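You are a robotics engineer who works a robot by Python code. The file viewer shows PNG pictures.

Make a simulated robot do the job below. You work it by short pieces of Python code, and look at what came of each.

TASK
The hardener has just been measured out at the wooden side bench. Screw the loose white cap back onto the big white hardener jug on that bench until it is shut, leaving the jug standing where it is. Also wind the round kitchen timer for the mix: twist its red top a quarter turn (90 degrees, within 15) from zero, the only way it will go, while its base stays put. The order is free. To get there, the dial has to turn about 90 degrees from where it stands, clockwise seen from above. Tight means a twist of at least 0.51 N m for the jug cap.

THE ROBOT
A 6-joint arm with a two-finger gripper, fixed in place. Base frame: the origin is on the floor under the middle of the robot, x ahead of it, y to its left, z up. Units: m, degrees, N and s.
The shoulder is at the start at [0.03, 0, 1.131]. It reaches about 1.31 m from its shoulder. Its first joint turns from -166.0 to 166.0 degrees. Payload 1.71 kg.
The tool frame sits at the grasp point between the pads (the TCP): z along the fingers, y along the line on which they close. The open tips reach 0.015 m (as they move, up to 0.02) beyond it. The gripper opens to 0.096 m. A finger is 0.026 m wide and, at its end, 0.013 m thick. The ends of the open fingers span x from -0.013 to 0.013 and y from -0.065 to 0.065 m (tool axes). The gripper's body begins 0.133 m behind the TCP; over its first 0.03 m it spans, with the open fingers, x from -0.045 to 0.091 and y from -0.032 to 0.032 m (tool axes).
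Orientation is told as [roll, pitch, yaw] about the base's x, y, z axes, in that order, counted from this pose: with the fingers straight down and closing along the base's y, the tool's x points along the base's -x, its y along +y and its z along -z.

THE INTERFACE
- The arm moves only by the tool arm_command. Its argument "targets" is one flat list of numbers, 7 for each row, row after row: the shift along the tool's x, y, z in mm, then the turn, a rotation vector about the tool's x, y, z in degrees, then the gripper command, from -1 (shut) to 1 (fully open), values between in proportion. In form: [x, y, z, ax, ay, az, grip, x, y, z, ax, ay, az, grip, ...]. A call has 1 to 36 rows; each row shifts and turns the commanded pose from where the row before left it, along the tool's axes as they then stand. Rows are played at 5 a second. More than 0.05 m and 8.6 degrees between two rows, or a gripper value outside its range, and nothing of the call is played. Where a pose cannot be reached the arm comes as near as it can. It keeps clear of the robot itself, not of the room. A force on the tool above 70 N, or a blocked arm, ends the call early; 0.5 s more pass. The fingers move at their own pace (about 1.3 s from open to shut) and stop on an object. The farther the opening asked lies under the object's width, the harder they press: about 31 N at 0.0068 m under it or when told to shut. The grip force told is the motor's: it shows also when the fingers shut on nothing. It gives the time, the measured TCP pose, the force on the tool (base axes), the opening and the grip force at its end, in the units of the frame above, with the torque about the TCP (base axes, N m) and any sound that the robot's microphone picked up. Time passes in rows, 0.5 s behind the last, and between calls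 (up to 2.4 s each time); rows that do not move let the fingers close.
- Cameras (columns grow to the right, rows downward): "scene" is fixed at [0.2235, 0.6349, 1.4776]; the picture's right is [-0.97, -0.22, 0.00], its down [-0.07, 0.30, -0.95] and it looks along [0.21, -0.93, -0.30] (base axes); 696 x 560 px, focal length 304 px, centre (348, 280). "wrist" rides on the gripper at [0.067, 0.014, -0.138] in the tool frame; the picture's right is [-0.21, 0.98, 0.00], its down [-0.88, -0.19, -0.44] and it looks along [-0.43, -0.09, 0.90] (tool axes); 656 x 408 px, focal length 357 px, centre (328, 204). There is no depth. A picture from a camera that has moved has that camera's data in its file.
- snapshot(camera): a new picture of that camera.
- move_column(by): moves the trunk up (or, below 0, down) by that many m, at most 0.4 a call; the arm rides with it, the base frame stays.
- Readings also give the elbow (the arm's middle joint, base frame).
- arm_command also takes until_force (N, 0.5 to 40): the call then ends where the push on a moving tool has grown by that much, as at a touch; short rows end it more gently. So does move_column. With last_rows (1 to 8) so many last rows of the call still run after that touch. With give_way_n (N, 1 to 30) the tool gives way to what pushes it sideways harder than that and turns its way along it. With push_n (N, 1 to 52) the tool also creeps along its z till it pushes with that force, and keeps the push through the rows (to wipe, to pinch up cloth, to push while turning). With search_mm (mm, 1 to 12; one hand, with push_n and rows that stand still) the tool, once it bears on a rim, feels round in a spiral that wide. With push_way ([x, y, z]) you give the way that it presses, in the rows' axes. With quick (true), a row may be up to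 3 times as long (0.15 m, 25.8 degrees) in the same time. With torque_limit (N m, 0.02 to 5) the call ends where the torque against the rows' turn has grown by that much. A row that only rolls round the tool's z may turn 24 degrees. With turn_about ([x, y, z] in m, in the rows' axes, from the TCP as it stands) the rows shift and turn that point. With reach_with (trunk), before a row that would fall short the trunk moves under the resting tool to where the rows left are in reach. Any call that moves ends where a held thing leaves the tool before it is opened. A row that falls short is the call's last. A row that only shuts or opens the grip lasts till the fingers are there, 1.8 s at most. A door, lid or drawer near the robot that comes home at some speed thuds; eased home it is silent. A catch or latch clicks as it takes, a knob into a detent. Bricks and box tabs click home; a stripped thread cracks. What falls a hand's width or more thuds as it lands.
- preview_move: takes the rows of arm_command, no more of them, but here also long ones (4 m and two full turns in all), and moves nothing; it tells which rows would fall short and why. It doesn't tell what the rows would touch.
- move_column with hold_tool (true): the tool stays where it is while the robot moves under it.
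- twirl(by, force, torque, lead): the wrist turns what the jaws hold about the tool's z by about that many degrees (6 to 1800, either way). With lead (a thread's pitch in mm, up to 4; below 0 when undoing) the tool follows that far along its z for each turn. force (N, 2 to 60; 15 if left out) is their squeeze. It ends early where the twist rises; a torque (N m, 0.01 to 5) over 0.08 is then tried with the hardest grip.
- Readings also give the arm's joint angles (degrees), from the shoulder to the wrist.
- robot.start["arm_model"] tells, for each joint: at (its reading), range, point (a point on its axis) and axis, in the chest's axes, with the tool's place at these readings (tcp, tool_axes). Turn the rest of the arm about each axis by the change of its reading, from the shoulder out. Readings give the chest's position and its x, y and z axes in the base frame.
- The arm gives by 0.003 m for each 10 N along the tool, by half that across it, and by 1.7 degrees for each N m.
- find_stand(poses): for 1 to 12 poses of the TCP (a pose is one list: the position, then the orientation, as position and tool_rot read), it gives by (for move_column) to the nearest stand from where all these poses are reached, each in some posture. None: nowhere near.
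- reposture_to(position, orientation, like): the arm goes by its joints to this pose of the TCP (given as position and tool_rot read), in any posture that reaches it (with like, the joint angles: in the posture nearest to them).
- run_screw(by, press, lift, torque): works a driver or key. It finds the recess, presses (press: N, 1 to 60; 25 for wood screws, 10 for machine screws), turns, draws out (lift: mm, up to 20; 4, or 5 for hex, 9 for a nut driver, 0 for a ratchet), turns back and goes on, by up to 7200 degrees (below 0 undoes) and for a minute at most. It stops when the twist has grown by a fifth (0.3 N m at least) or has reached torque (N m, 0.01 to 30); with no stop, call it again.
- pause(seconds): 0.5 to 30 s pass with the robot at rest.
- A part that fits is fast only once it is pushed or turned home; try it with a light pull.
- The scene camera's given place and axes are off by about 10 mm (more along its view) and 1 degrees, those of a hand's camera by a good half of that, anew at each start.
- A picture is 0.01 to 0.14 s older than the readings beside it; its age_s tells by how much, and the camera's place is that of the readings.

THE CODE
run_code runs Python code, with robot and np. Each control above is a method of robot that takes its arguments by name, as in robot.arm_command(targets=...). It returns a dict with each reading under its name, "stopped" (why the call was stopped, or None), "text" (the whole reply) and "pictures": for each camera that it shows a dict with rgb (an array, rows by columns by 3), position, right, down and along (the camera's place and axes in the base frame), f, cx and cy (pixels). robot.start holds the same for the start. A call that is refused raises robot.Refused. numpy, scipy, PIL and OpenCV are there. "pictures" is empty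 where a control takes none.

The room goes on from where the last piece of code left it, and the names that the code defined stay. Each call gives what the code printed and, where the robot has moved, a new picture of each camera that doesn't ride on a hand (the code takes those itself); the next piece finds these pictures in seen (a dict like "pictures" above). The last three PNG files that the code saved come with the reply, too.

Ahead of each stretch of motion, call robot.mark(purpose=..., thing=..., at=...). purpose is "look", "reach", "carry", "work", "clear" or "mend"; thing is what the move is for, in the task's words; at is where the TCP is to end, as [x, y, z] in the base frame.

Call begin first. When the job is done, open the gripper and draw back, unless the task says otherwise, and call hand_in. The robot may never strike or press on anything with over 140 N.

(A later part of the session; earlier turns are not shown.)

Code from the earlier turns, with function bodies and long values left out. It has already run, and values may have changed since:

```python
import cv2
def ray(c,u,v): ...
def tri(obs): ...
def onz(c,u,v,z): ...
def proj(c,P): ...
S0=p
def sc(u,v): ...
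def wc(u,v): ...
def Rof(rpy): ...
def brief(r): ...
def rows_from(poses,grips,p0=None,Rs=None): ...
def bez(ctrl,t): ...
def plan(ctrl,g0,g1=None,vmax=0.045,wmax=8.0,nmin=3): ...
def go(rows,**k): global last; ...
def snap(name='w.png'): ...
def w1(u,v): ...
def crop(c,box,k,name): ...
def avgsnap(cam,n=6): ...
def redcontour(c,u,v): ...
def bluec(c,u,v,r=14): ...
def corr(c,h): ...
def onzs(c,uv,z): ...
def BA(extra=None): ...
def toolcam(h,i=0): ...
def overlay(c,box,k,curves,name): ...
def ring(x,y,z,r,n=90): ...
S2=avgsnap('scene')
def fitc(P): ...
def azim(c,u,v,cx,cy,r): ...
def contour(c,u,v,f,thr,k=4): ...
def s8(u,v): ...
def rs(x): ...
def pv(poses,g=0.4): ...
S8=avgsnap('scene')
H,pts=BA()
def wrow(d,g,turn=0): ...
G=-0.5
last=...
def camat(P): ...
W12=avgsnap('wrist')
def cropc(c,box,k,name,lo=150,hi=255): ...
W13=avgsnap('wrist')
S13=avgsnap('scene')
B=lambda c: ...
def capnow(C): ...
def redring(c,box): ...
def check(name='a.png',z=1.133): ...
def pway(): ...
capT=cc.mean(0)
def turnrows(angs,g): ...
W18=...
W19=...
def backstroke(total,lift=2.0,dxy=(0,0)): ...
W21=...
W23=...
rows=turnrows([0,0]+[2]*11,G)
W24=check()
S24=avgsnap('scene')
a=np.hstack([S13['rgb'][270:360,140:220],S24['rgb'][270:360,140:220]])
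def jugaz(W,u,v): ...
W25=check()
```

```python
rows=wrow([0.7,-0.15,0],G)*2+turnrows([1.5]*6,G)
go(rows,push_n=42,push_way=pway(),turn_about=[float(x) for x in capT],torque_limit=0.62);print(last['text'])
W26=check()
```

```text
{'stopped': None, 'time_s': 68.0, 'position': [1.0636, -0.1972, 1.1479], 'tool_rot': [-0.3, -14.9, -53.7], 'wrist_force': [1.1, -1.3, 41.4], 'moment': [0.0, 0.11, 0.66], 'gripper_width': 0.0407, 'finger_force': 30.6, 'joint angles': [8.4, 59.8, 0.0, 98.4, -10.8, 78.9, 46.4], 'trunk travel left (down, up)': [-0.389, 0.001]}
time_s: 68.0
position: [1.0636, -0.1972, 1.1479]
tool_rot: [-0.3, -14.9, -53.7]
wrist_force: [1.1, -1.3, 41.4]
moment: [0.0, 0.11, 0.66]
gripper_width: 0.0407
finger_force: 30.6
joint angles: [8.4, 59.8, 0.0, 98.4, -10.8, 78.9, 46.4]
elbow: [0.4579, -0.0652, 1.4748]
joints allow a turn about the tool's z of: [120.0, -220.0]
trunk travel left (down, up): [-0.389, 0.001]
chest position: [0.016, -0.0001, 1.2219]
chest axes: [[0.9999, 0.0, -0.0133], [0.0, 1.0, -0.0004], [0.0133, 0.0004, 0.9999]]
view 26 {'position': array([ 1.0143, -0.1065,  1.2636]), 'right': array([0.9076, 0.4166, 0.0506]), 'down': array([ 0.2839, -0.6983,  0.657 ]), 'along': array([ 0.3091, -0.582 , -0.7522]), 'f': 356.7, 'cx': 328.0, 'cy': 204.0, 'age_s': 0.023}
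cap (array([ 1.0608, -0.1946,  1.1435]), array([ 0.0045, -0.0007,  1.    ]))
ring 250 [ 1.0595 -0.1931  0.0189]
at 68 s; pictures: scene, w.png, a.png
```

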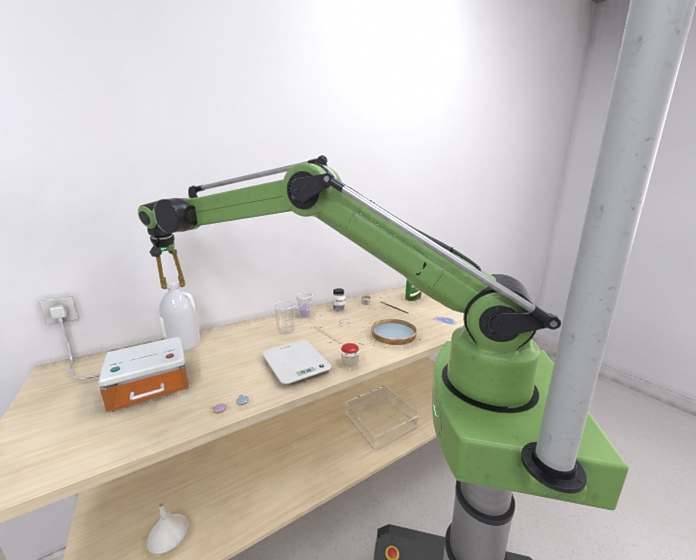

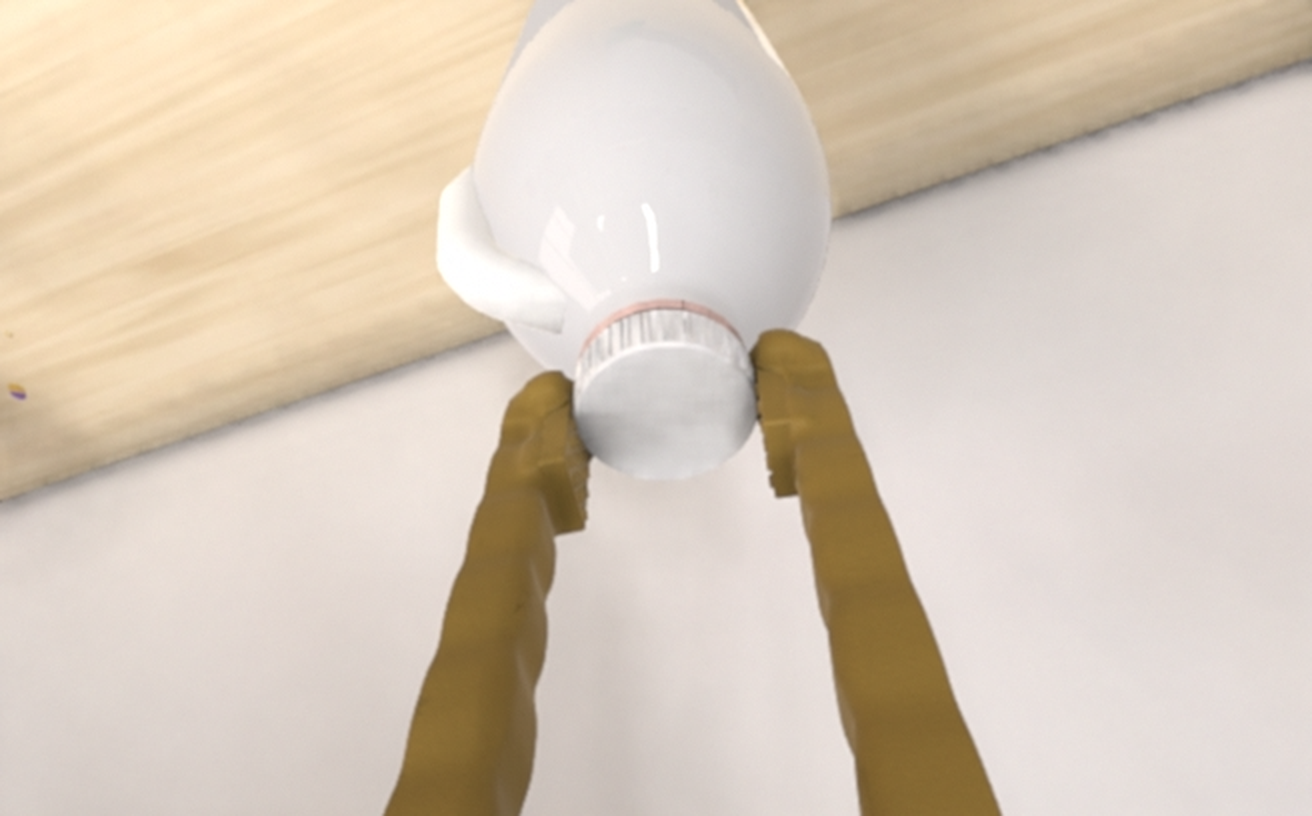

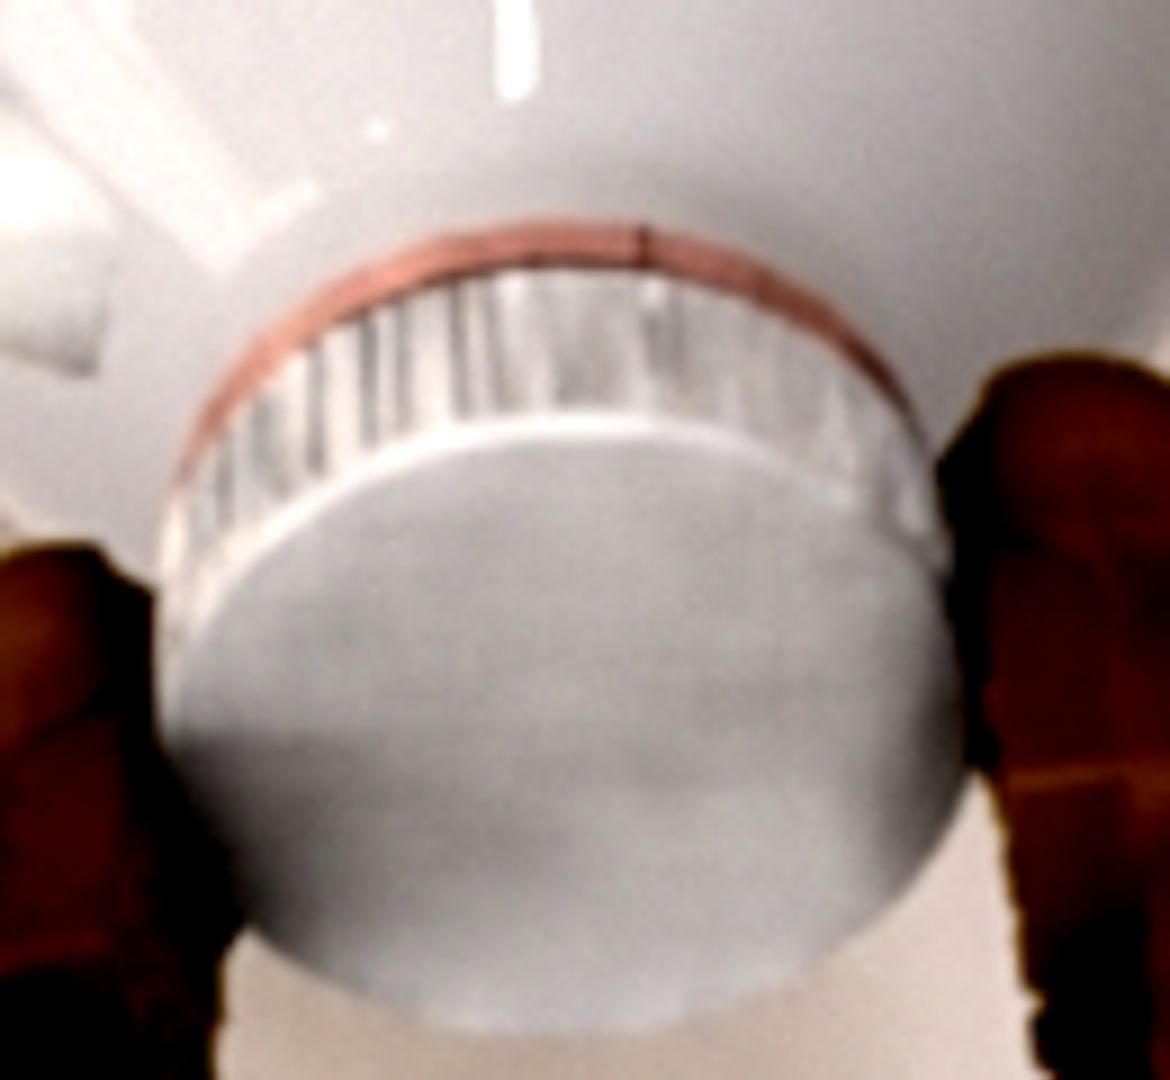

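```python
W26=avgsnap('wrist',8);S26=avgsnap('scene',8)
print(jugaz(W26,642,245))
a=np.hstack([S24['rgb'][270:305,152:196],S26['rgb'][270:305,152:196]]);crop(dict(rgb=a),(0,0,88,35),17,'b.png')
def unwrap(W,zc):
    C=corr(W,H);q=fitc(onzs(C,redring(W,(280,115,380,170)),zc-0.0155)[0])
    cam=np.degrees(np.arctan2(-C['along'][1],-C['along'][0]))
    an=np.radians(cam+np.arange(60,-60,-0.1));zs=np.linspace(zc-0.018,zc+0.002,140)
    P=np.stack([q[0]+0.0205*np.cos(an)[None]+0*zs[:,None],q[1]+0.0205*np.sin(an)[None]+0*zs[:,None],zs[:,None]+0*an[None]],-1)
    uv=(proj(C,P)-0.5).astype(np.float32)
    return cv2.remap(W['rgb'],uv[...,0],uv[...,1],cv2.INTER_CUBIC)
U=np.vstack([unwrap(W,1.148) for W in (W23,W24,W25,W26)])
cropc(dict(rgb=U),(0,0,U.shape[1],U.shape[0]),1,'a.png',140,255)
# jug profile from the side view W12 : overlay rings on it
overlay(corr(W12,H),(110,130,280,260),7,[(ring(1.065,-0.1946,z,r),col) for z,r,col in ((1.146,0.0175,(0,0,255)),(1.1305,0.022,(0,150,0)),(1.1305,0.03,(0,150,0)),(1.115,0.03,(255,0,0)),(1.10,0.04,(255,0,255)))],'c.png')
```

```text
101.4
at 68 s; pictures: b.png, a.png, c.png
```

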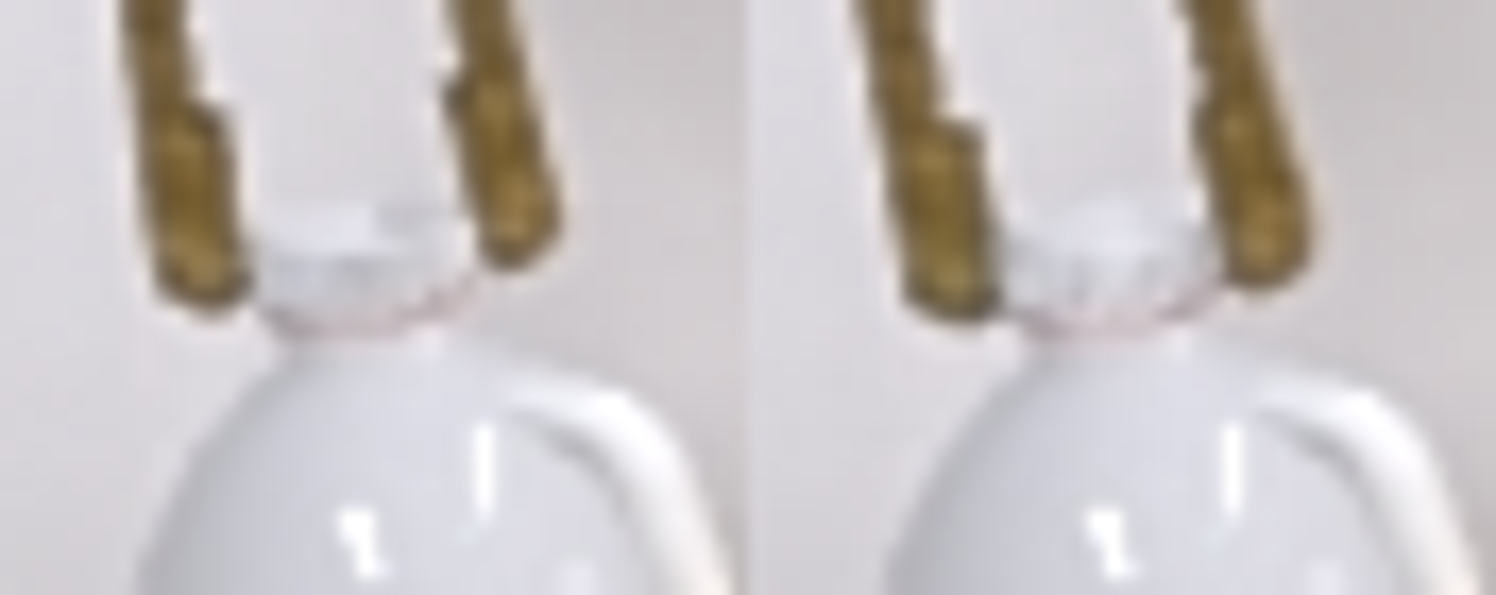

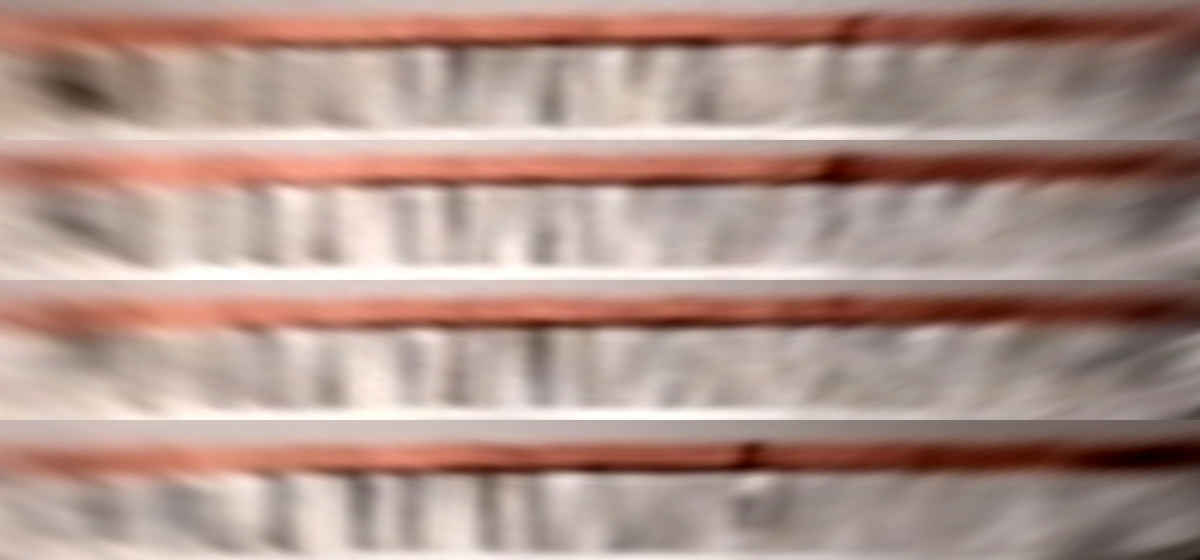

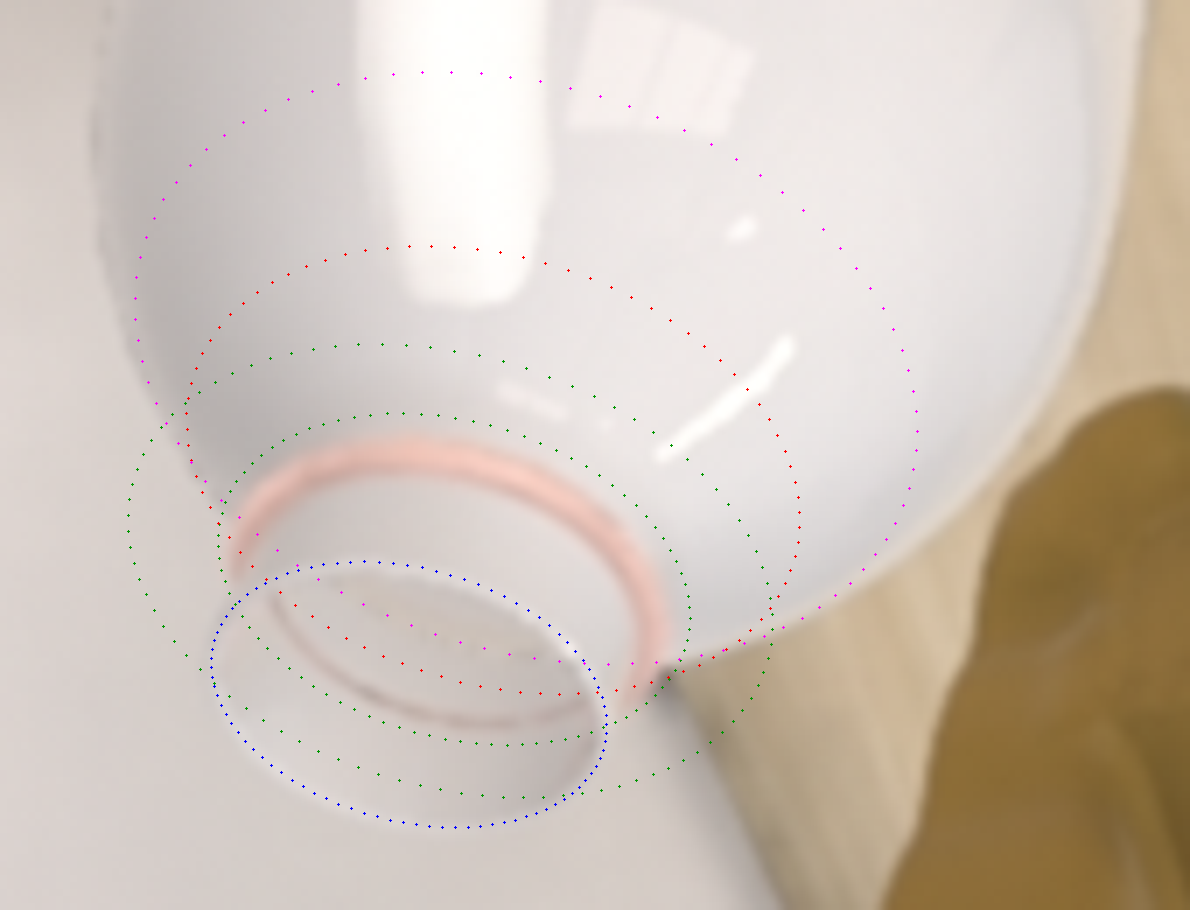

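```python
robot.mark(purpose='clear',thing='white cap on the hardener jug',at=[0.98,-0.15,1.24])
go(wrow([-0.8,0.2,2.8],G,-0.25)*4);print(last['text'])
W27=check()
```

```text
{'stopped': None, 'time_s': 68.9, 'position': [1.0631, -0.1972, 1.1479], 'tool_rot': [-0.4, -15.0, -53.7], 'wrist_force': [5.4, -2.2, 15.5], 'moment': [-0.05, 0.03, 0.16], 'gripper_width': 0.0407, 'finger_force': 31.0, 'joint angles': [8.4, 59.2, 0.0, 98.7, -10.9, 78.8, 46.5], 'trunk travel left (down, up)': [-0.389, 0.001]}
time_s: 68.9
position: [1.0631, -0.1972, 1.1479]
tool_rot: [-0.4, -15.0, -53.7]
wrist_force: [5.4, -2.2, 15.5]
moment: [-0.05, 0.03, 0.16]
gripper_width: 0.0407
finger_force: 31.0
joint angles: [8.4, 59.2, 0.0, 98.7, -10.9, 78.8, 46.5]
elbow: [0.4553, -0.0647, 1.4745]
joints allow a turn about the tool's z of: [120.0, -210.0]
trunk travel left (down, up): [-0.389, 0.001]
chest position: [0.0182, 0.0003, 1.2211]
chest axes: [[0.9999, 0.0, -0.0152], [0.0, 1.0, -0.0001], [0.0152, 0.0001, 0.9999]]
view 27 {'position': array([ 1.0148, -0.1064,  1.264 ]), 'right': array([0.9074, 0.4175, 0.0488]), 'down': array([ 0.2851, -0.6966,  0.6584]), 'along': array([ 0.3088, -0.5836, -0.751 ]), 'f': 356.7, 'cx': 328.0, 'cy': 204.0, 'age_s': 0.033}
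cap (array([ 1.0613, -0.1947,  1.1441]), array([0.0055, 0.0017, 0.9999]))
ring 238 [ 1.0601 -0.1935  0.0189]
at 69 s; pictures: scene, w.png, a.png
```

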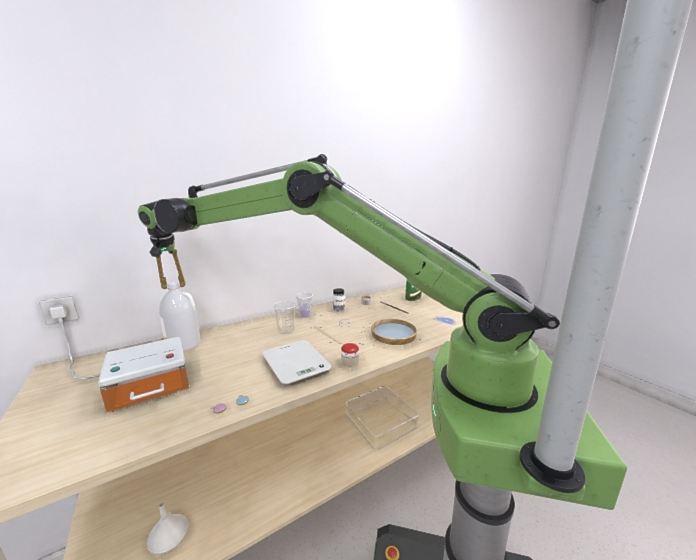

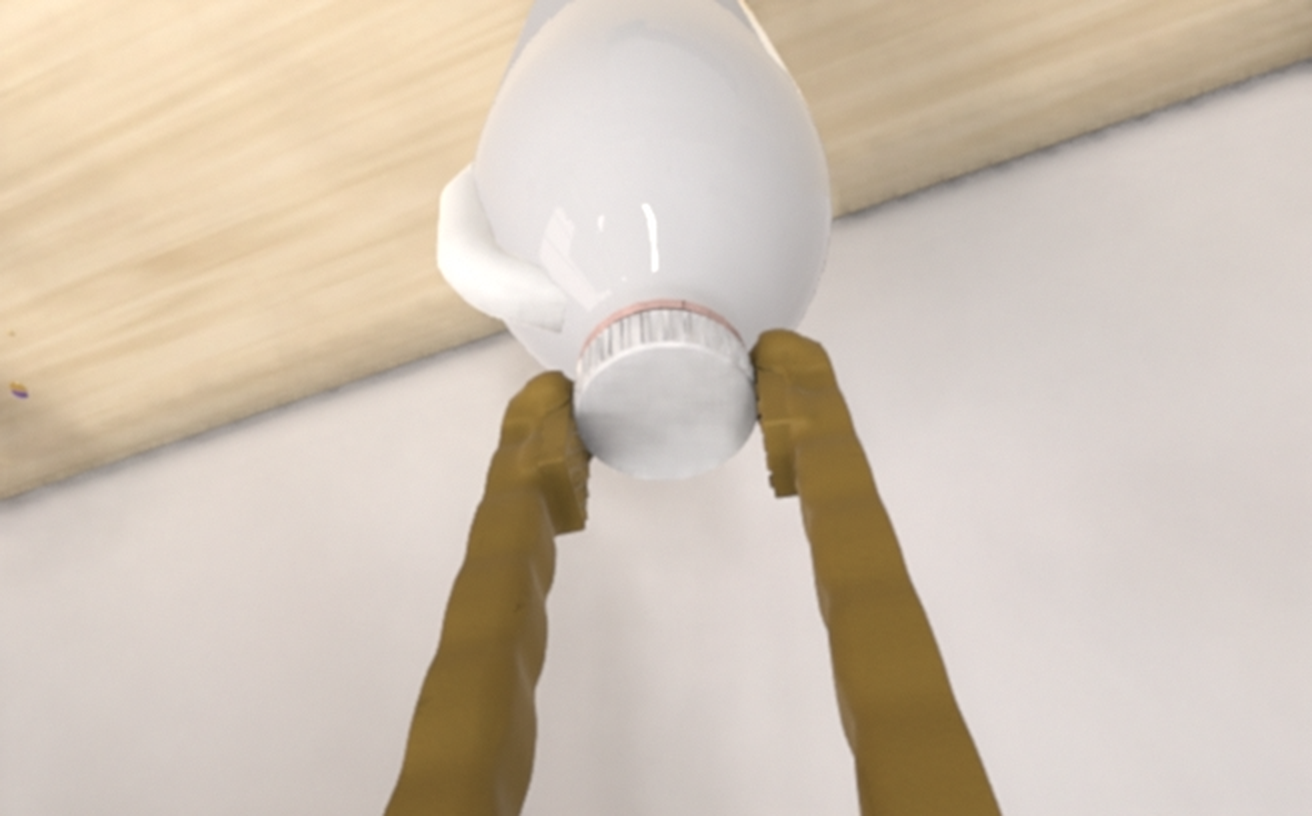

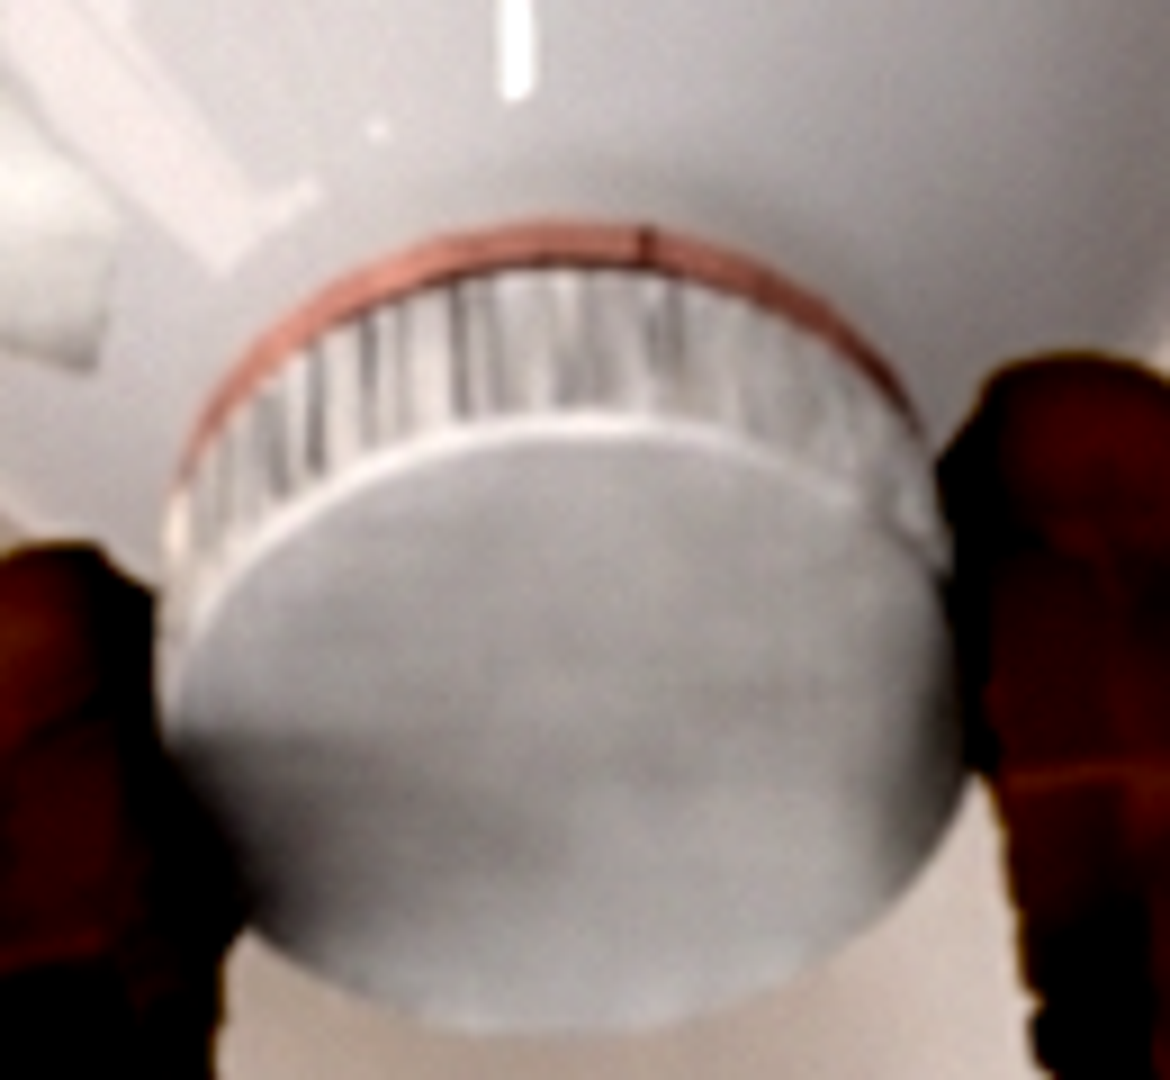

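```python
rows=wrow([0.6,-0.2,2.5],G)+wrow([0,0,3.0],G)+wrow([0,0,0],G)+wrow([0,0,0],0.35)
ret=[([-1,1,6],0.4),([-3,2,12],0.5),([-6,3,16],0.6),([-14,6,18],0.7),([-26,9,17],0.8),([-32,11,13],0.9),([-28,9,9],1),([-16,5,5],1),([-6,2,2],1)]
for d,g in ret: rows+=wrow(d,g)
t=robot.preview_move(targets=rows)['text'];print(t)
if t.startswith('every'):
    robot.mark(purpose='clear',thing='white cap on the hardener jug',at=[0.931,-0.149,1.246])
    go(rows);print(last['text']);W28=snap()
    W28=avgsnap('wrist');C=corr(W28,H);u,v=proj(C,[1.061,-0.195,1.14]).astype(int);print(u,v)
    cropc(W28,(u-60,v-50,u+60,v+50),9,'a.png',120,250)
    S28=avgsnap('scene')
    a=np.vstack([S0['rgb'][245:425,90:470],S28['rgb'][245:425,90:470]]);crop(dict(rgb=a),(0,0,380,360),4,'b.png')
```

```text
every row is in reach
{'stopped': None, 'time_s': 73.2, 'position': [0.9307, -0.1498, 1.2467], 'tool_rot': [-0.2, -15.0, -53.7], 'wrist_force': [-0.3, 0.0, 0.2], 'moment': [0.0, 0.04, -0.01], 'gripper_width': 0.0955, 'finger_force': 0.1, 'joint angles': [6.5, 36.7, 0.0, 104.8, -11.2, 78.9, 48.4], 'trunk travel left (down, up)': [-0.389, 0.001]}
time_s: 73.2
position: [0.9307, -0.1498, 1.2467]
tool_rot: [-0.2, -15.0, -53.7]
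wrist_force: [-0.3, 0.0, 0.2]
moment: [0.0, 0.04, -0.01]
gripper_width: 0.0955
finger_force: 0.1
joint angles: [6.5, 36.7, 0.0, 104.8, -11.2, 78.9, 48.4]
elbow: [0.327, -0.0338, 1.6196]
joints allow a turn about the tool's z of: [120.0, -220.0]
trunk travel left (down, up): [-0.389, 0.001]
chest position: [0.0196, 0.0012, 1.2219]
chest axes: [[0.9999, 0.0, -0.0158], [0.0, 1.0, 0.0], [0.0158, 0.0, 0.9999]]
view 28 {'position': array([ 0.8821, -0.0579,  1.3627]), 'right': array([0.9068, 0.4184, 0.0511]), 'down': array([ 0.2843, -0.6966,  0.6588]), 'along': array([ 0.3112, -0.5829, -0.7506]), 'f': 356.7, 'cx': 328.0, 'cy': 204.0, 'age_s': 0.047}
439 209
at 73 s; pictures: scene, w.png, a.png, b.png
```

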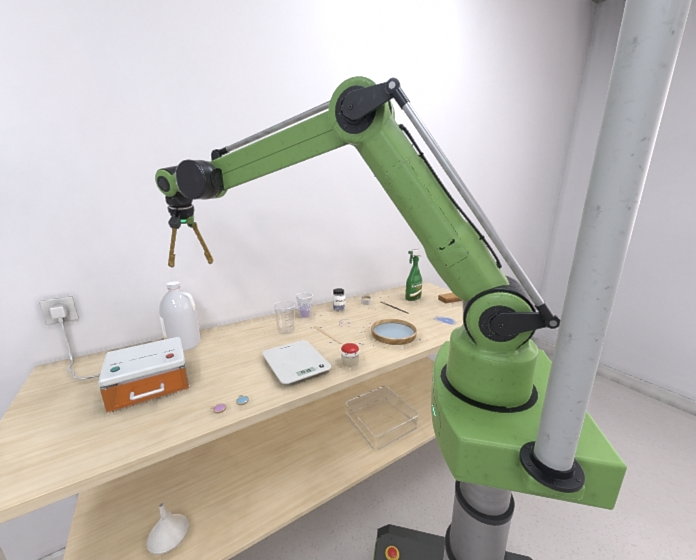

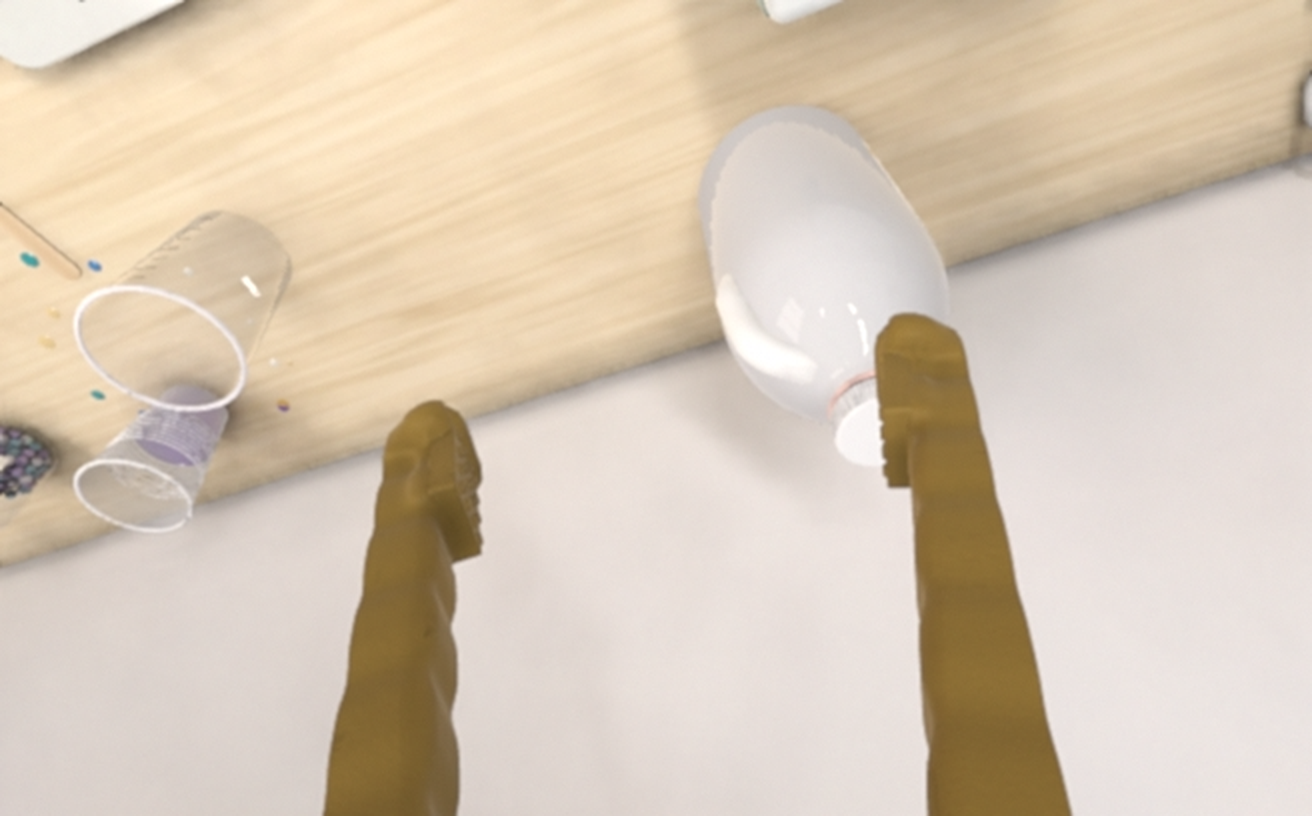

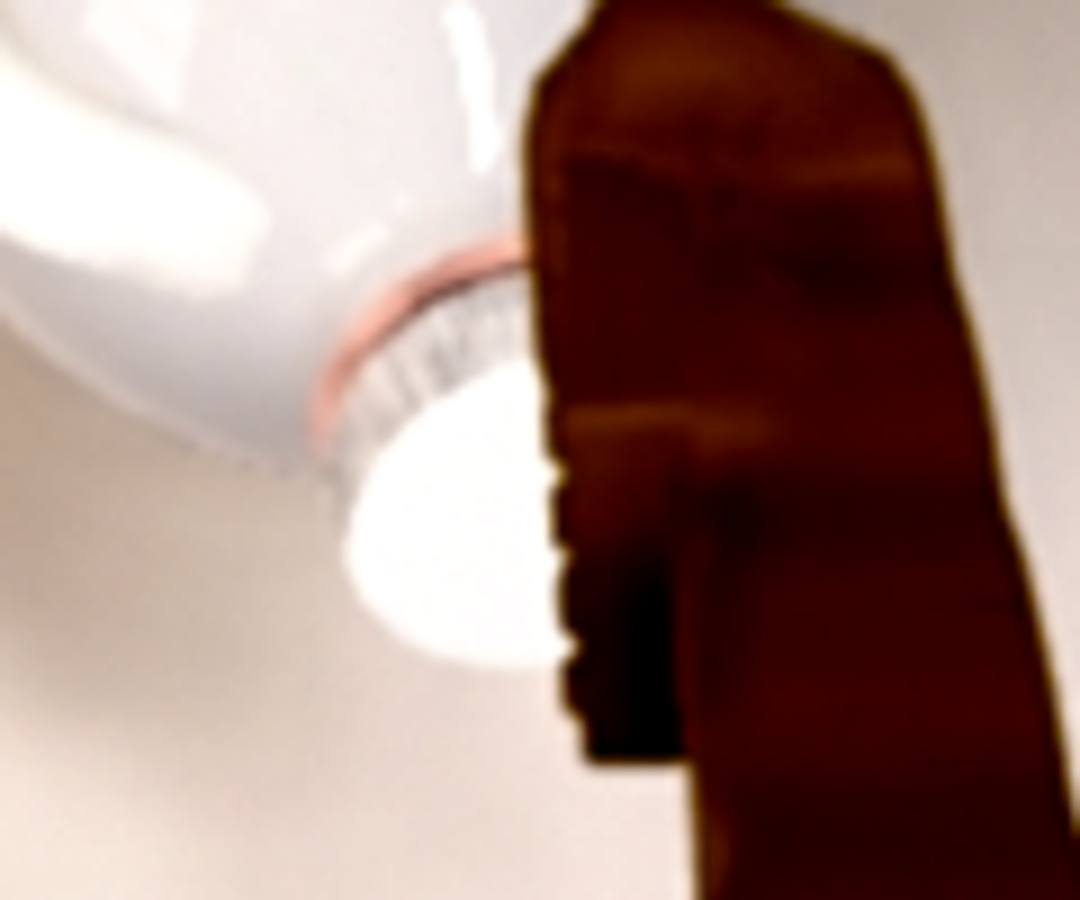

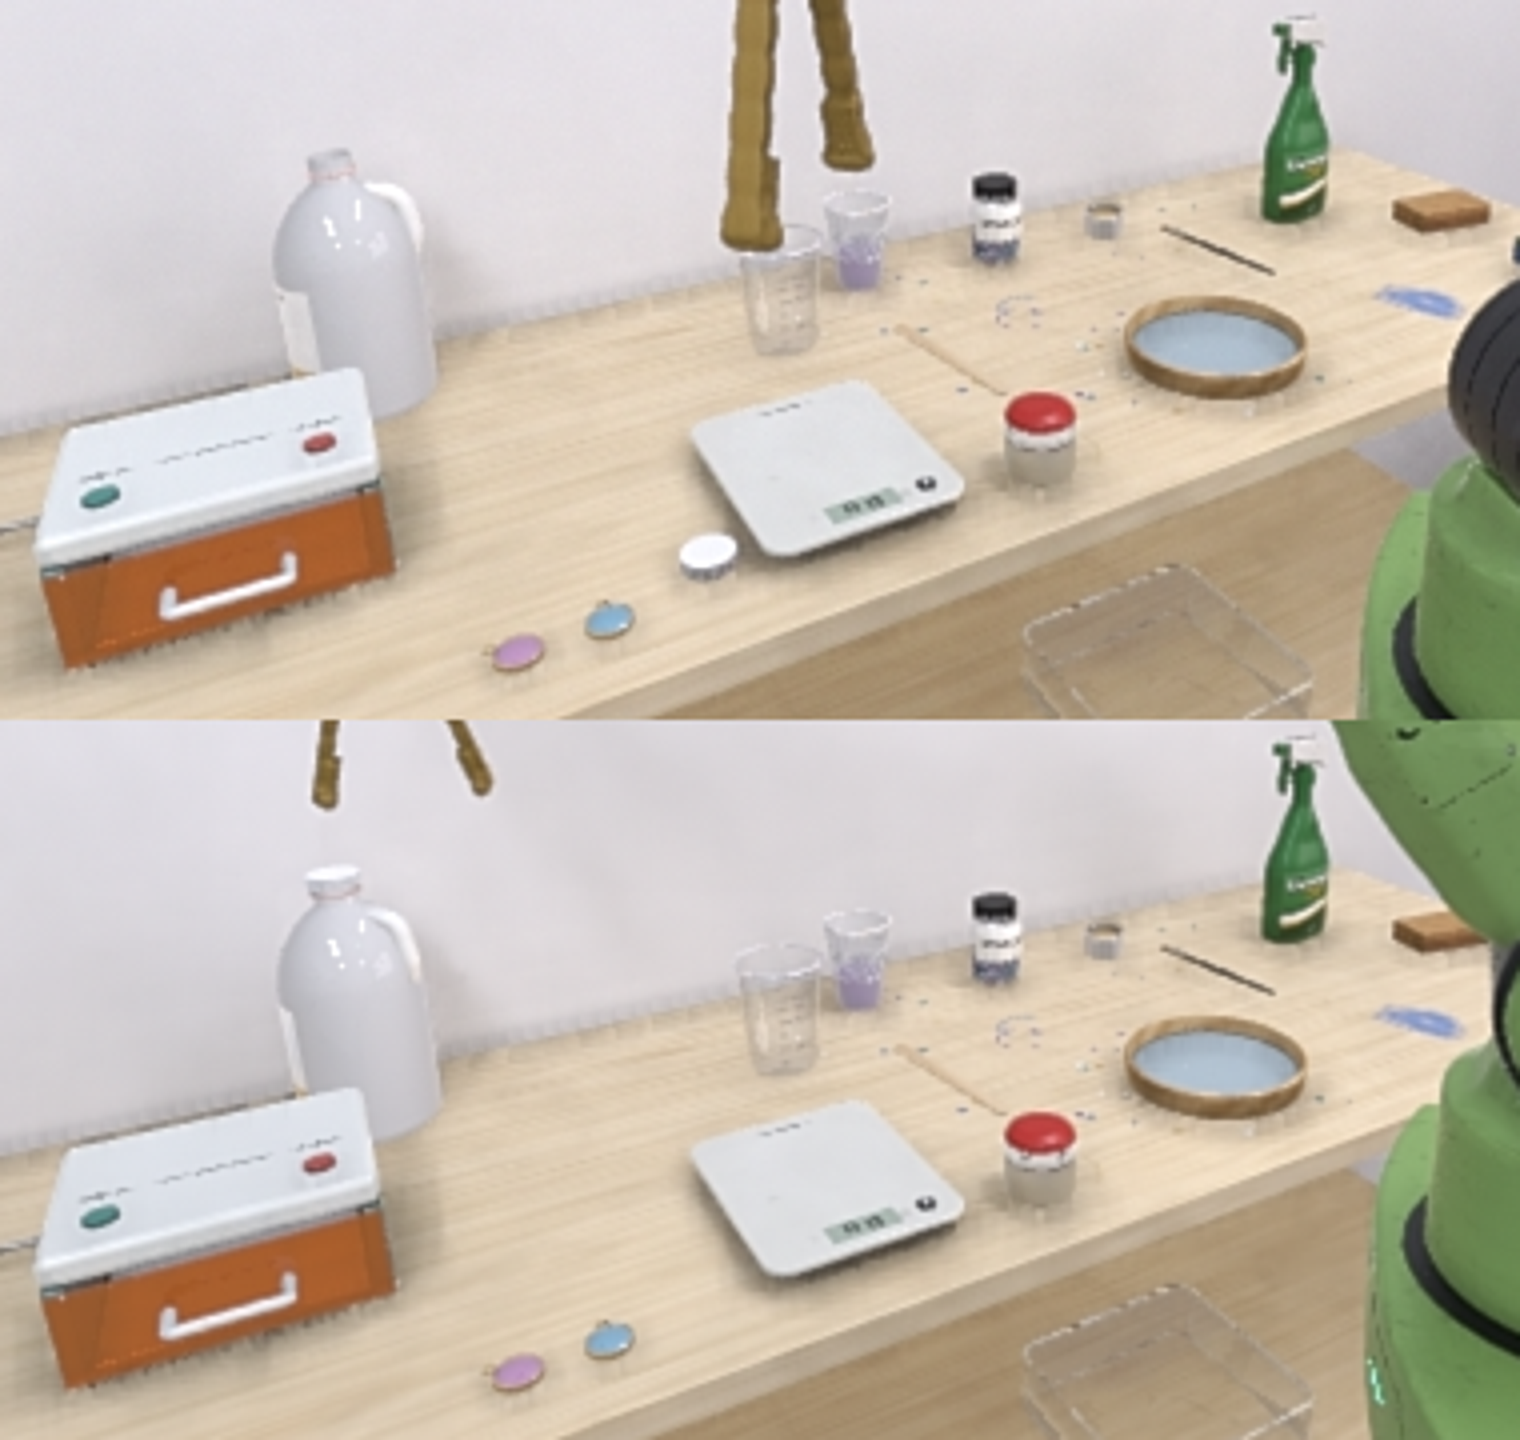

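```python
a=np.hstack([S['rgb'][338:372,336:364] for S in (S2,S8,S13,S24,S28)]);crop(dict(rgb=a),(0,0,140,34),11,'a.png')
for W,uv,c in ((W13,(331,86),(1.065,-0.1944)),(W12,(176,174),(1.065,-0.1946)),(W28,(406.5,187.5),(1.061,-0.195))):
    for z in (1.112,1.116):
        P=onz(corr(W,H),*uv,z);print(z,round(np.degrees(np.arctan2(P[1]-c[1],P[0]-c[0]))%360,1),round(np.hypot(P[1]-c[1],P[0]-c[0]),4))
```

```text
1.112 210.4 0.0232
1.116 211.5 0.0248
1.112 216.3 0.0206
1.116 212.0 0.0236
1.112 198.7 0.0237
1.116 191.8 0.0255
at 73 s; pictures: a.png
```

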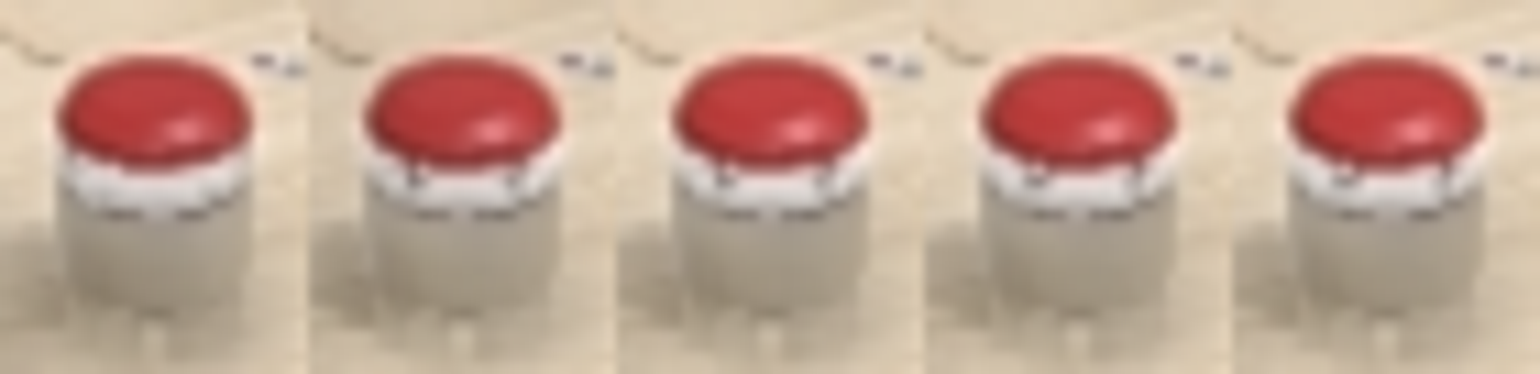

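Request:
hand_in()

```text
Handed in.
```

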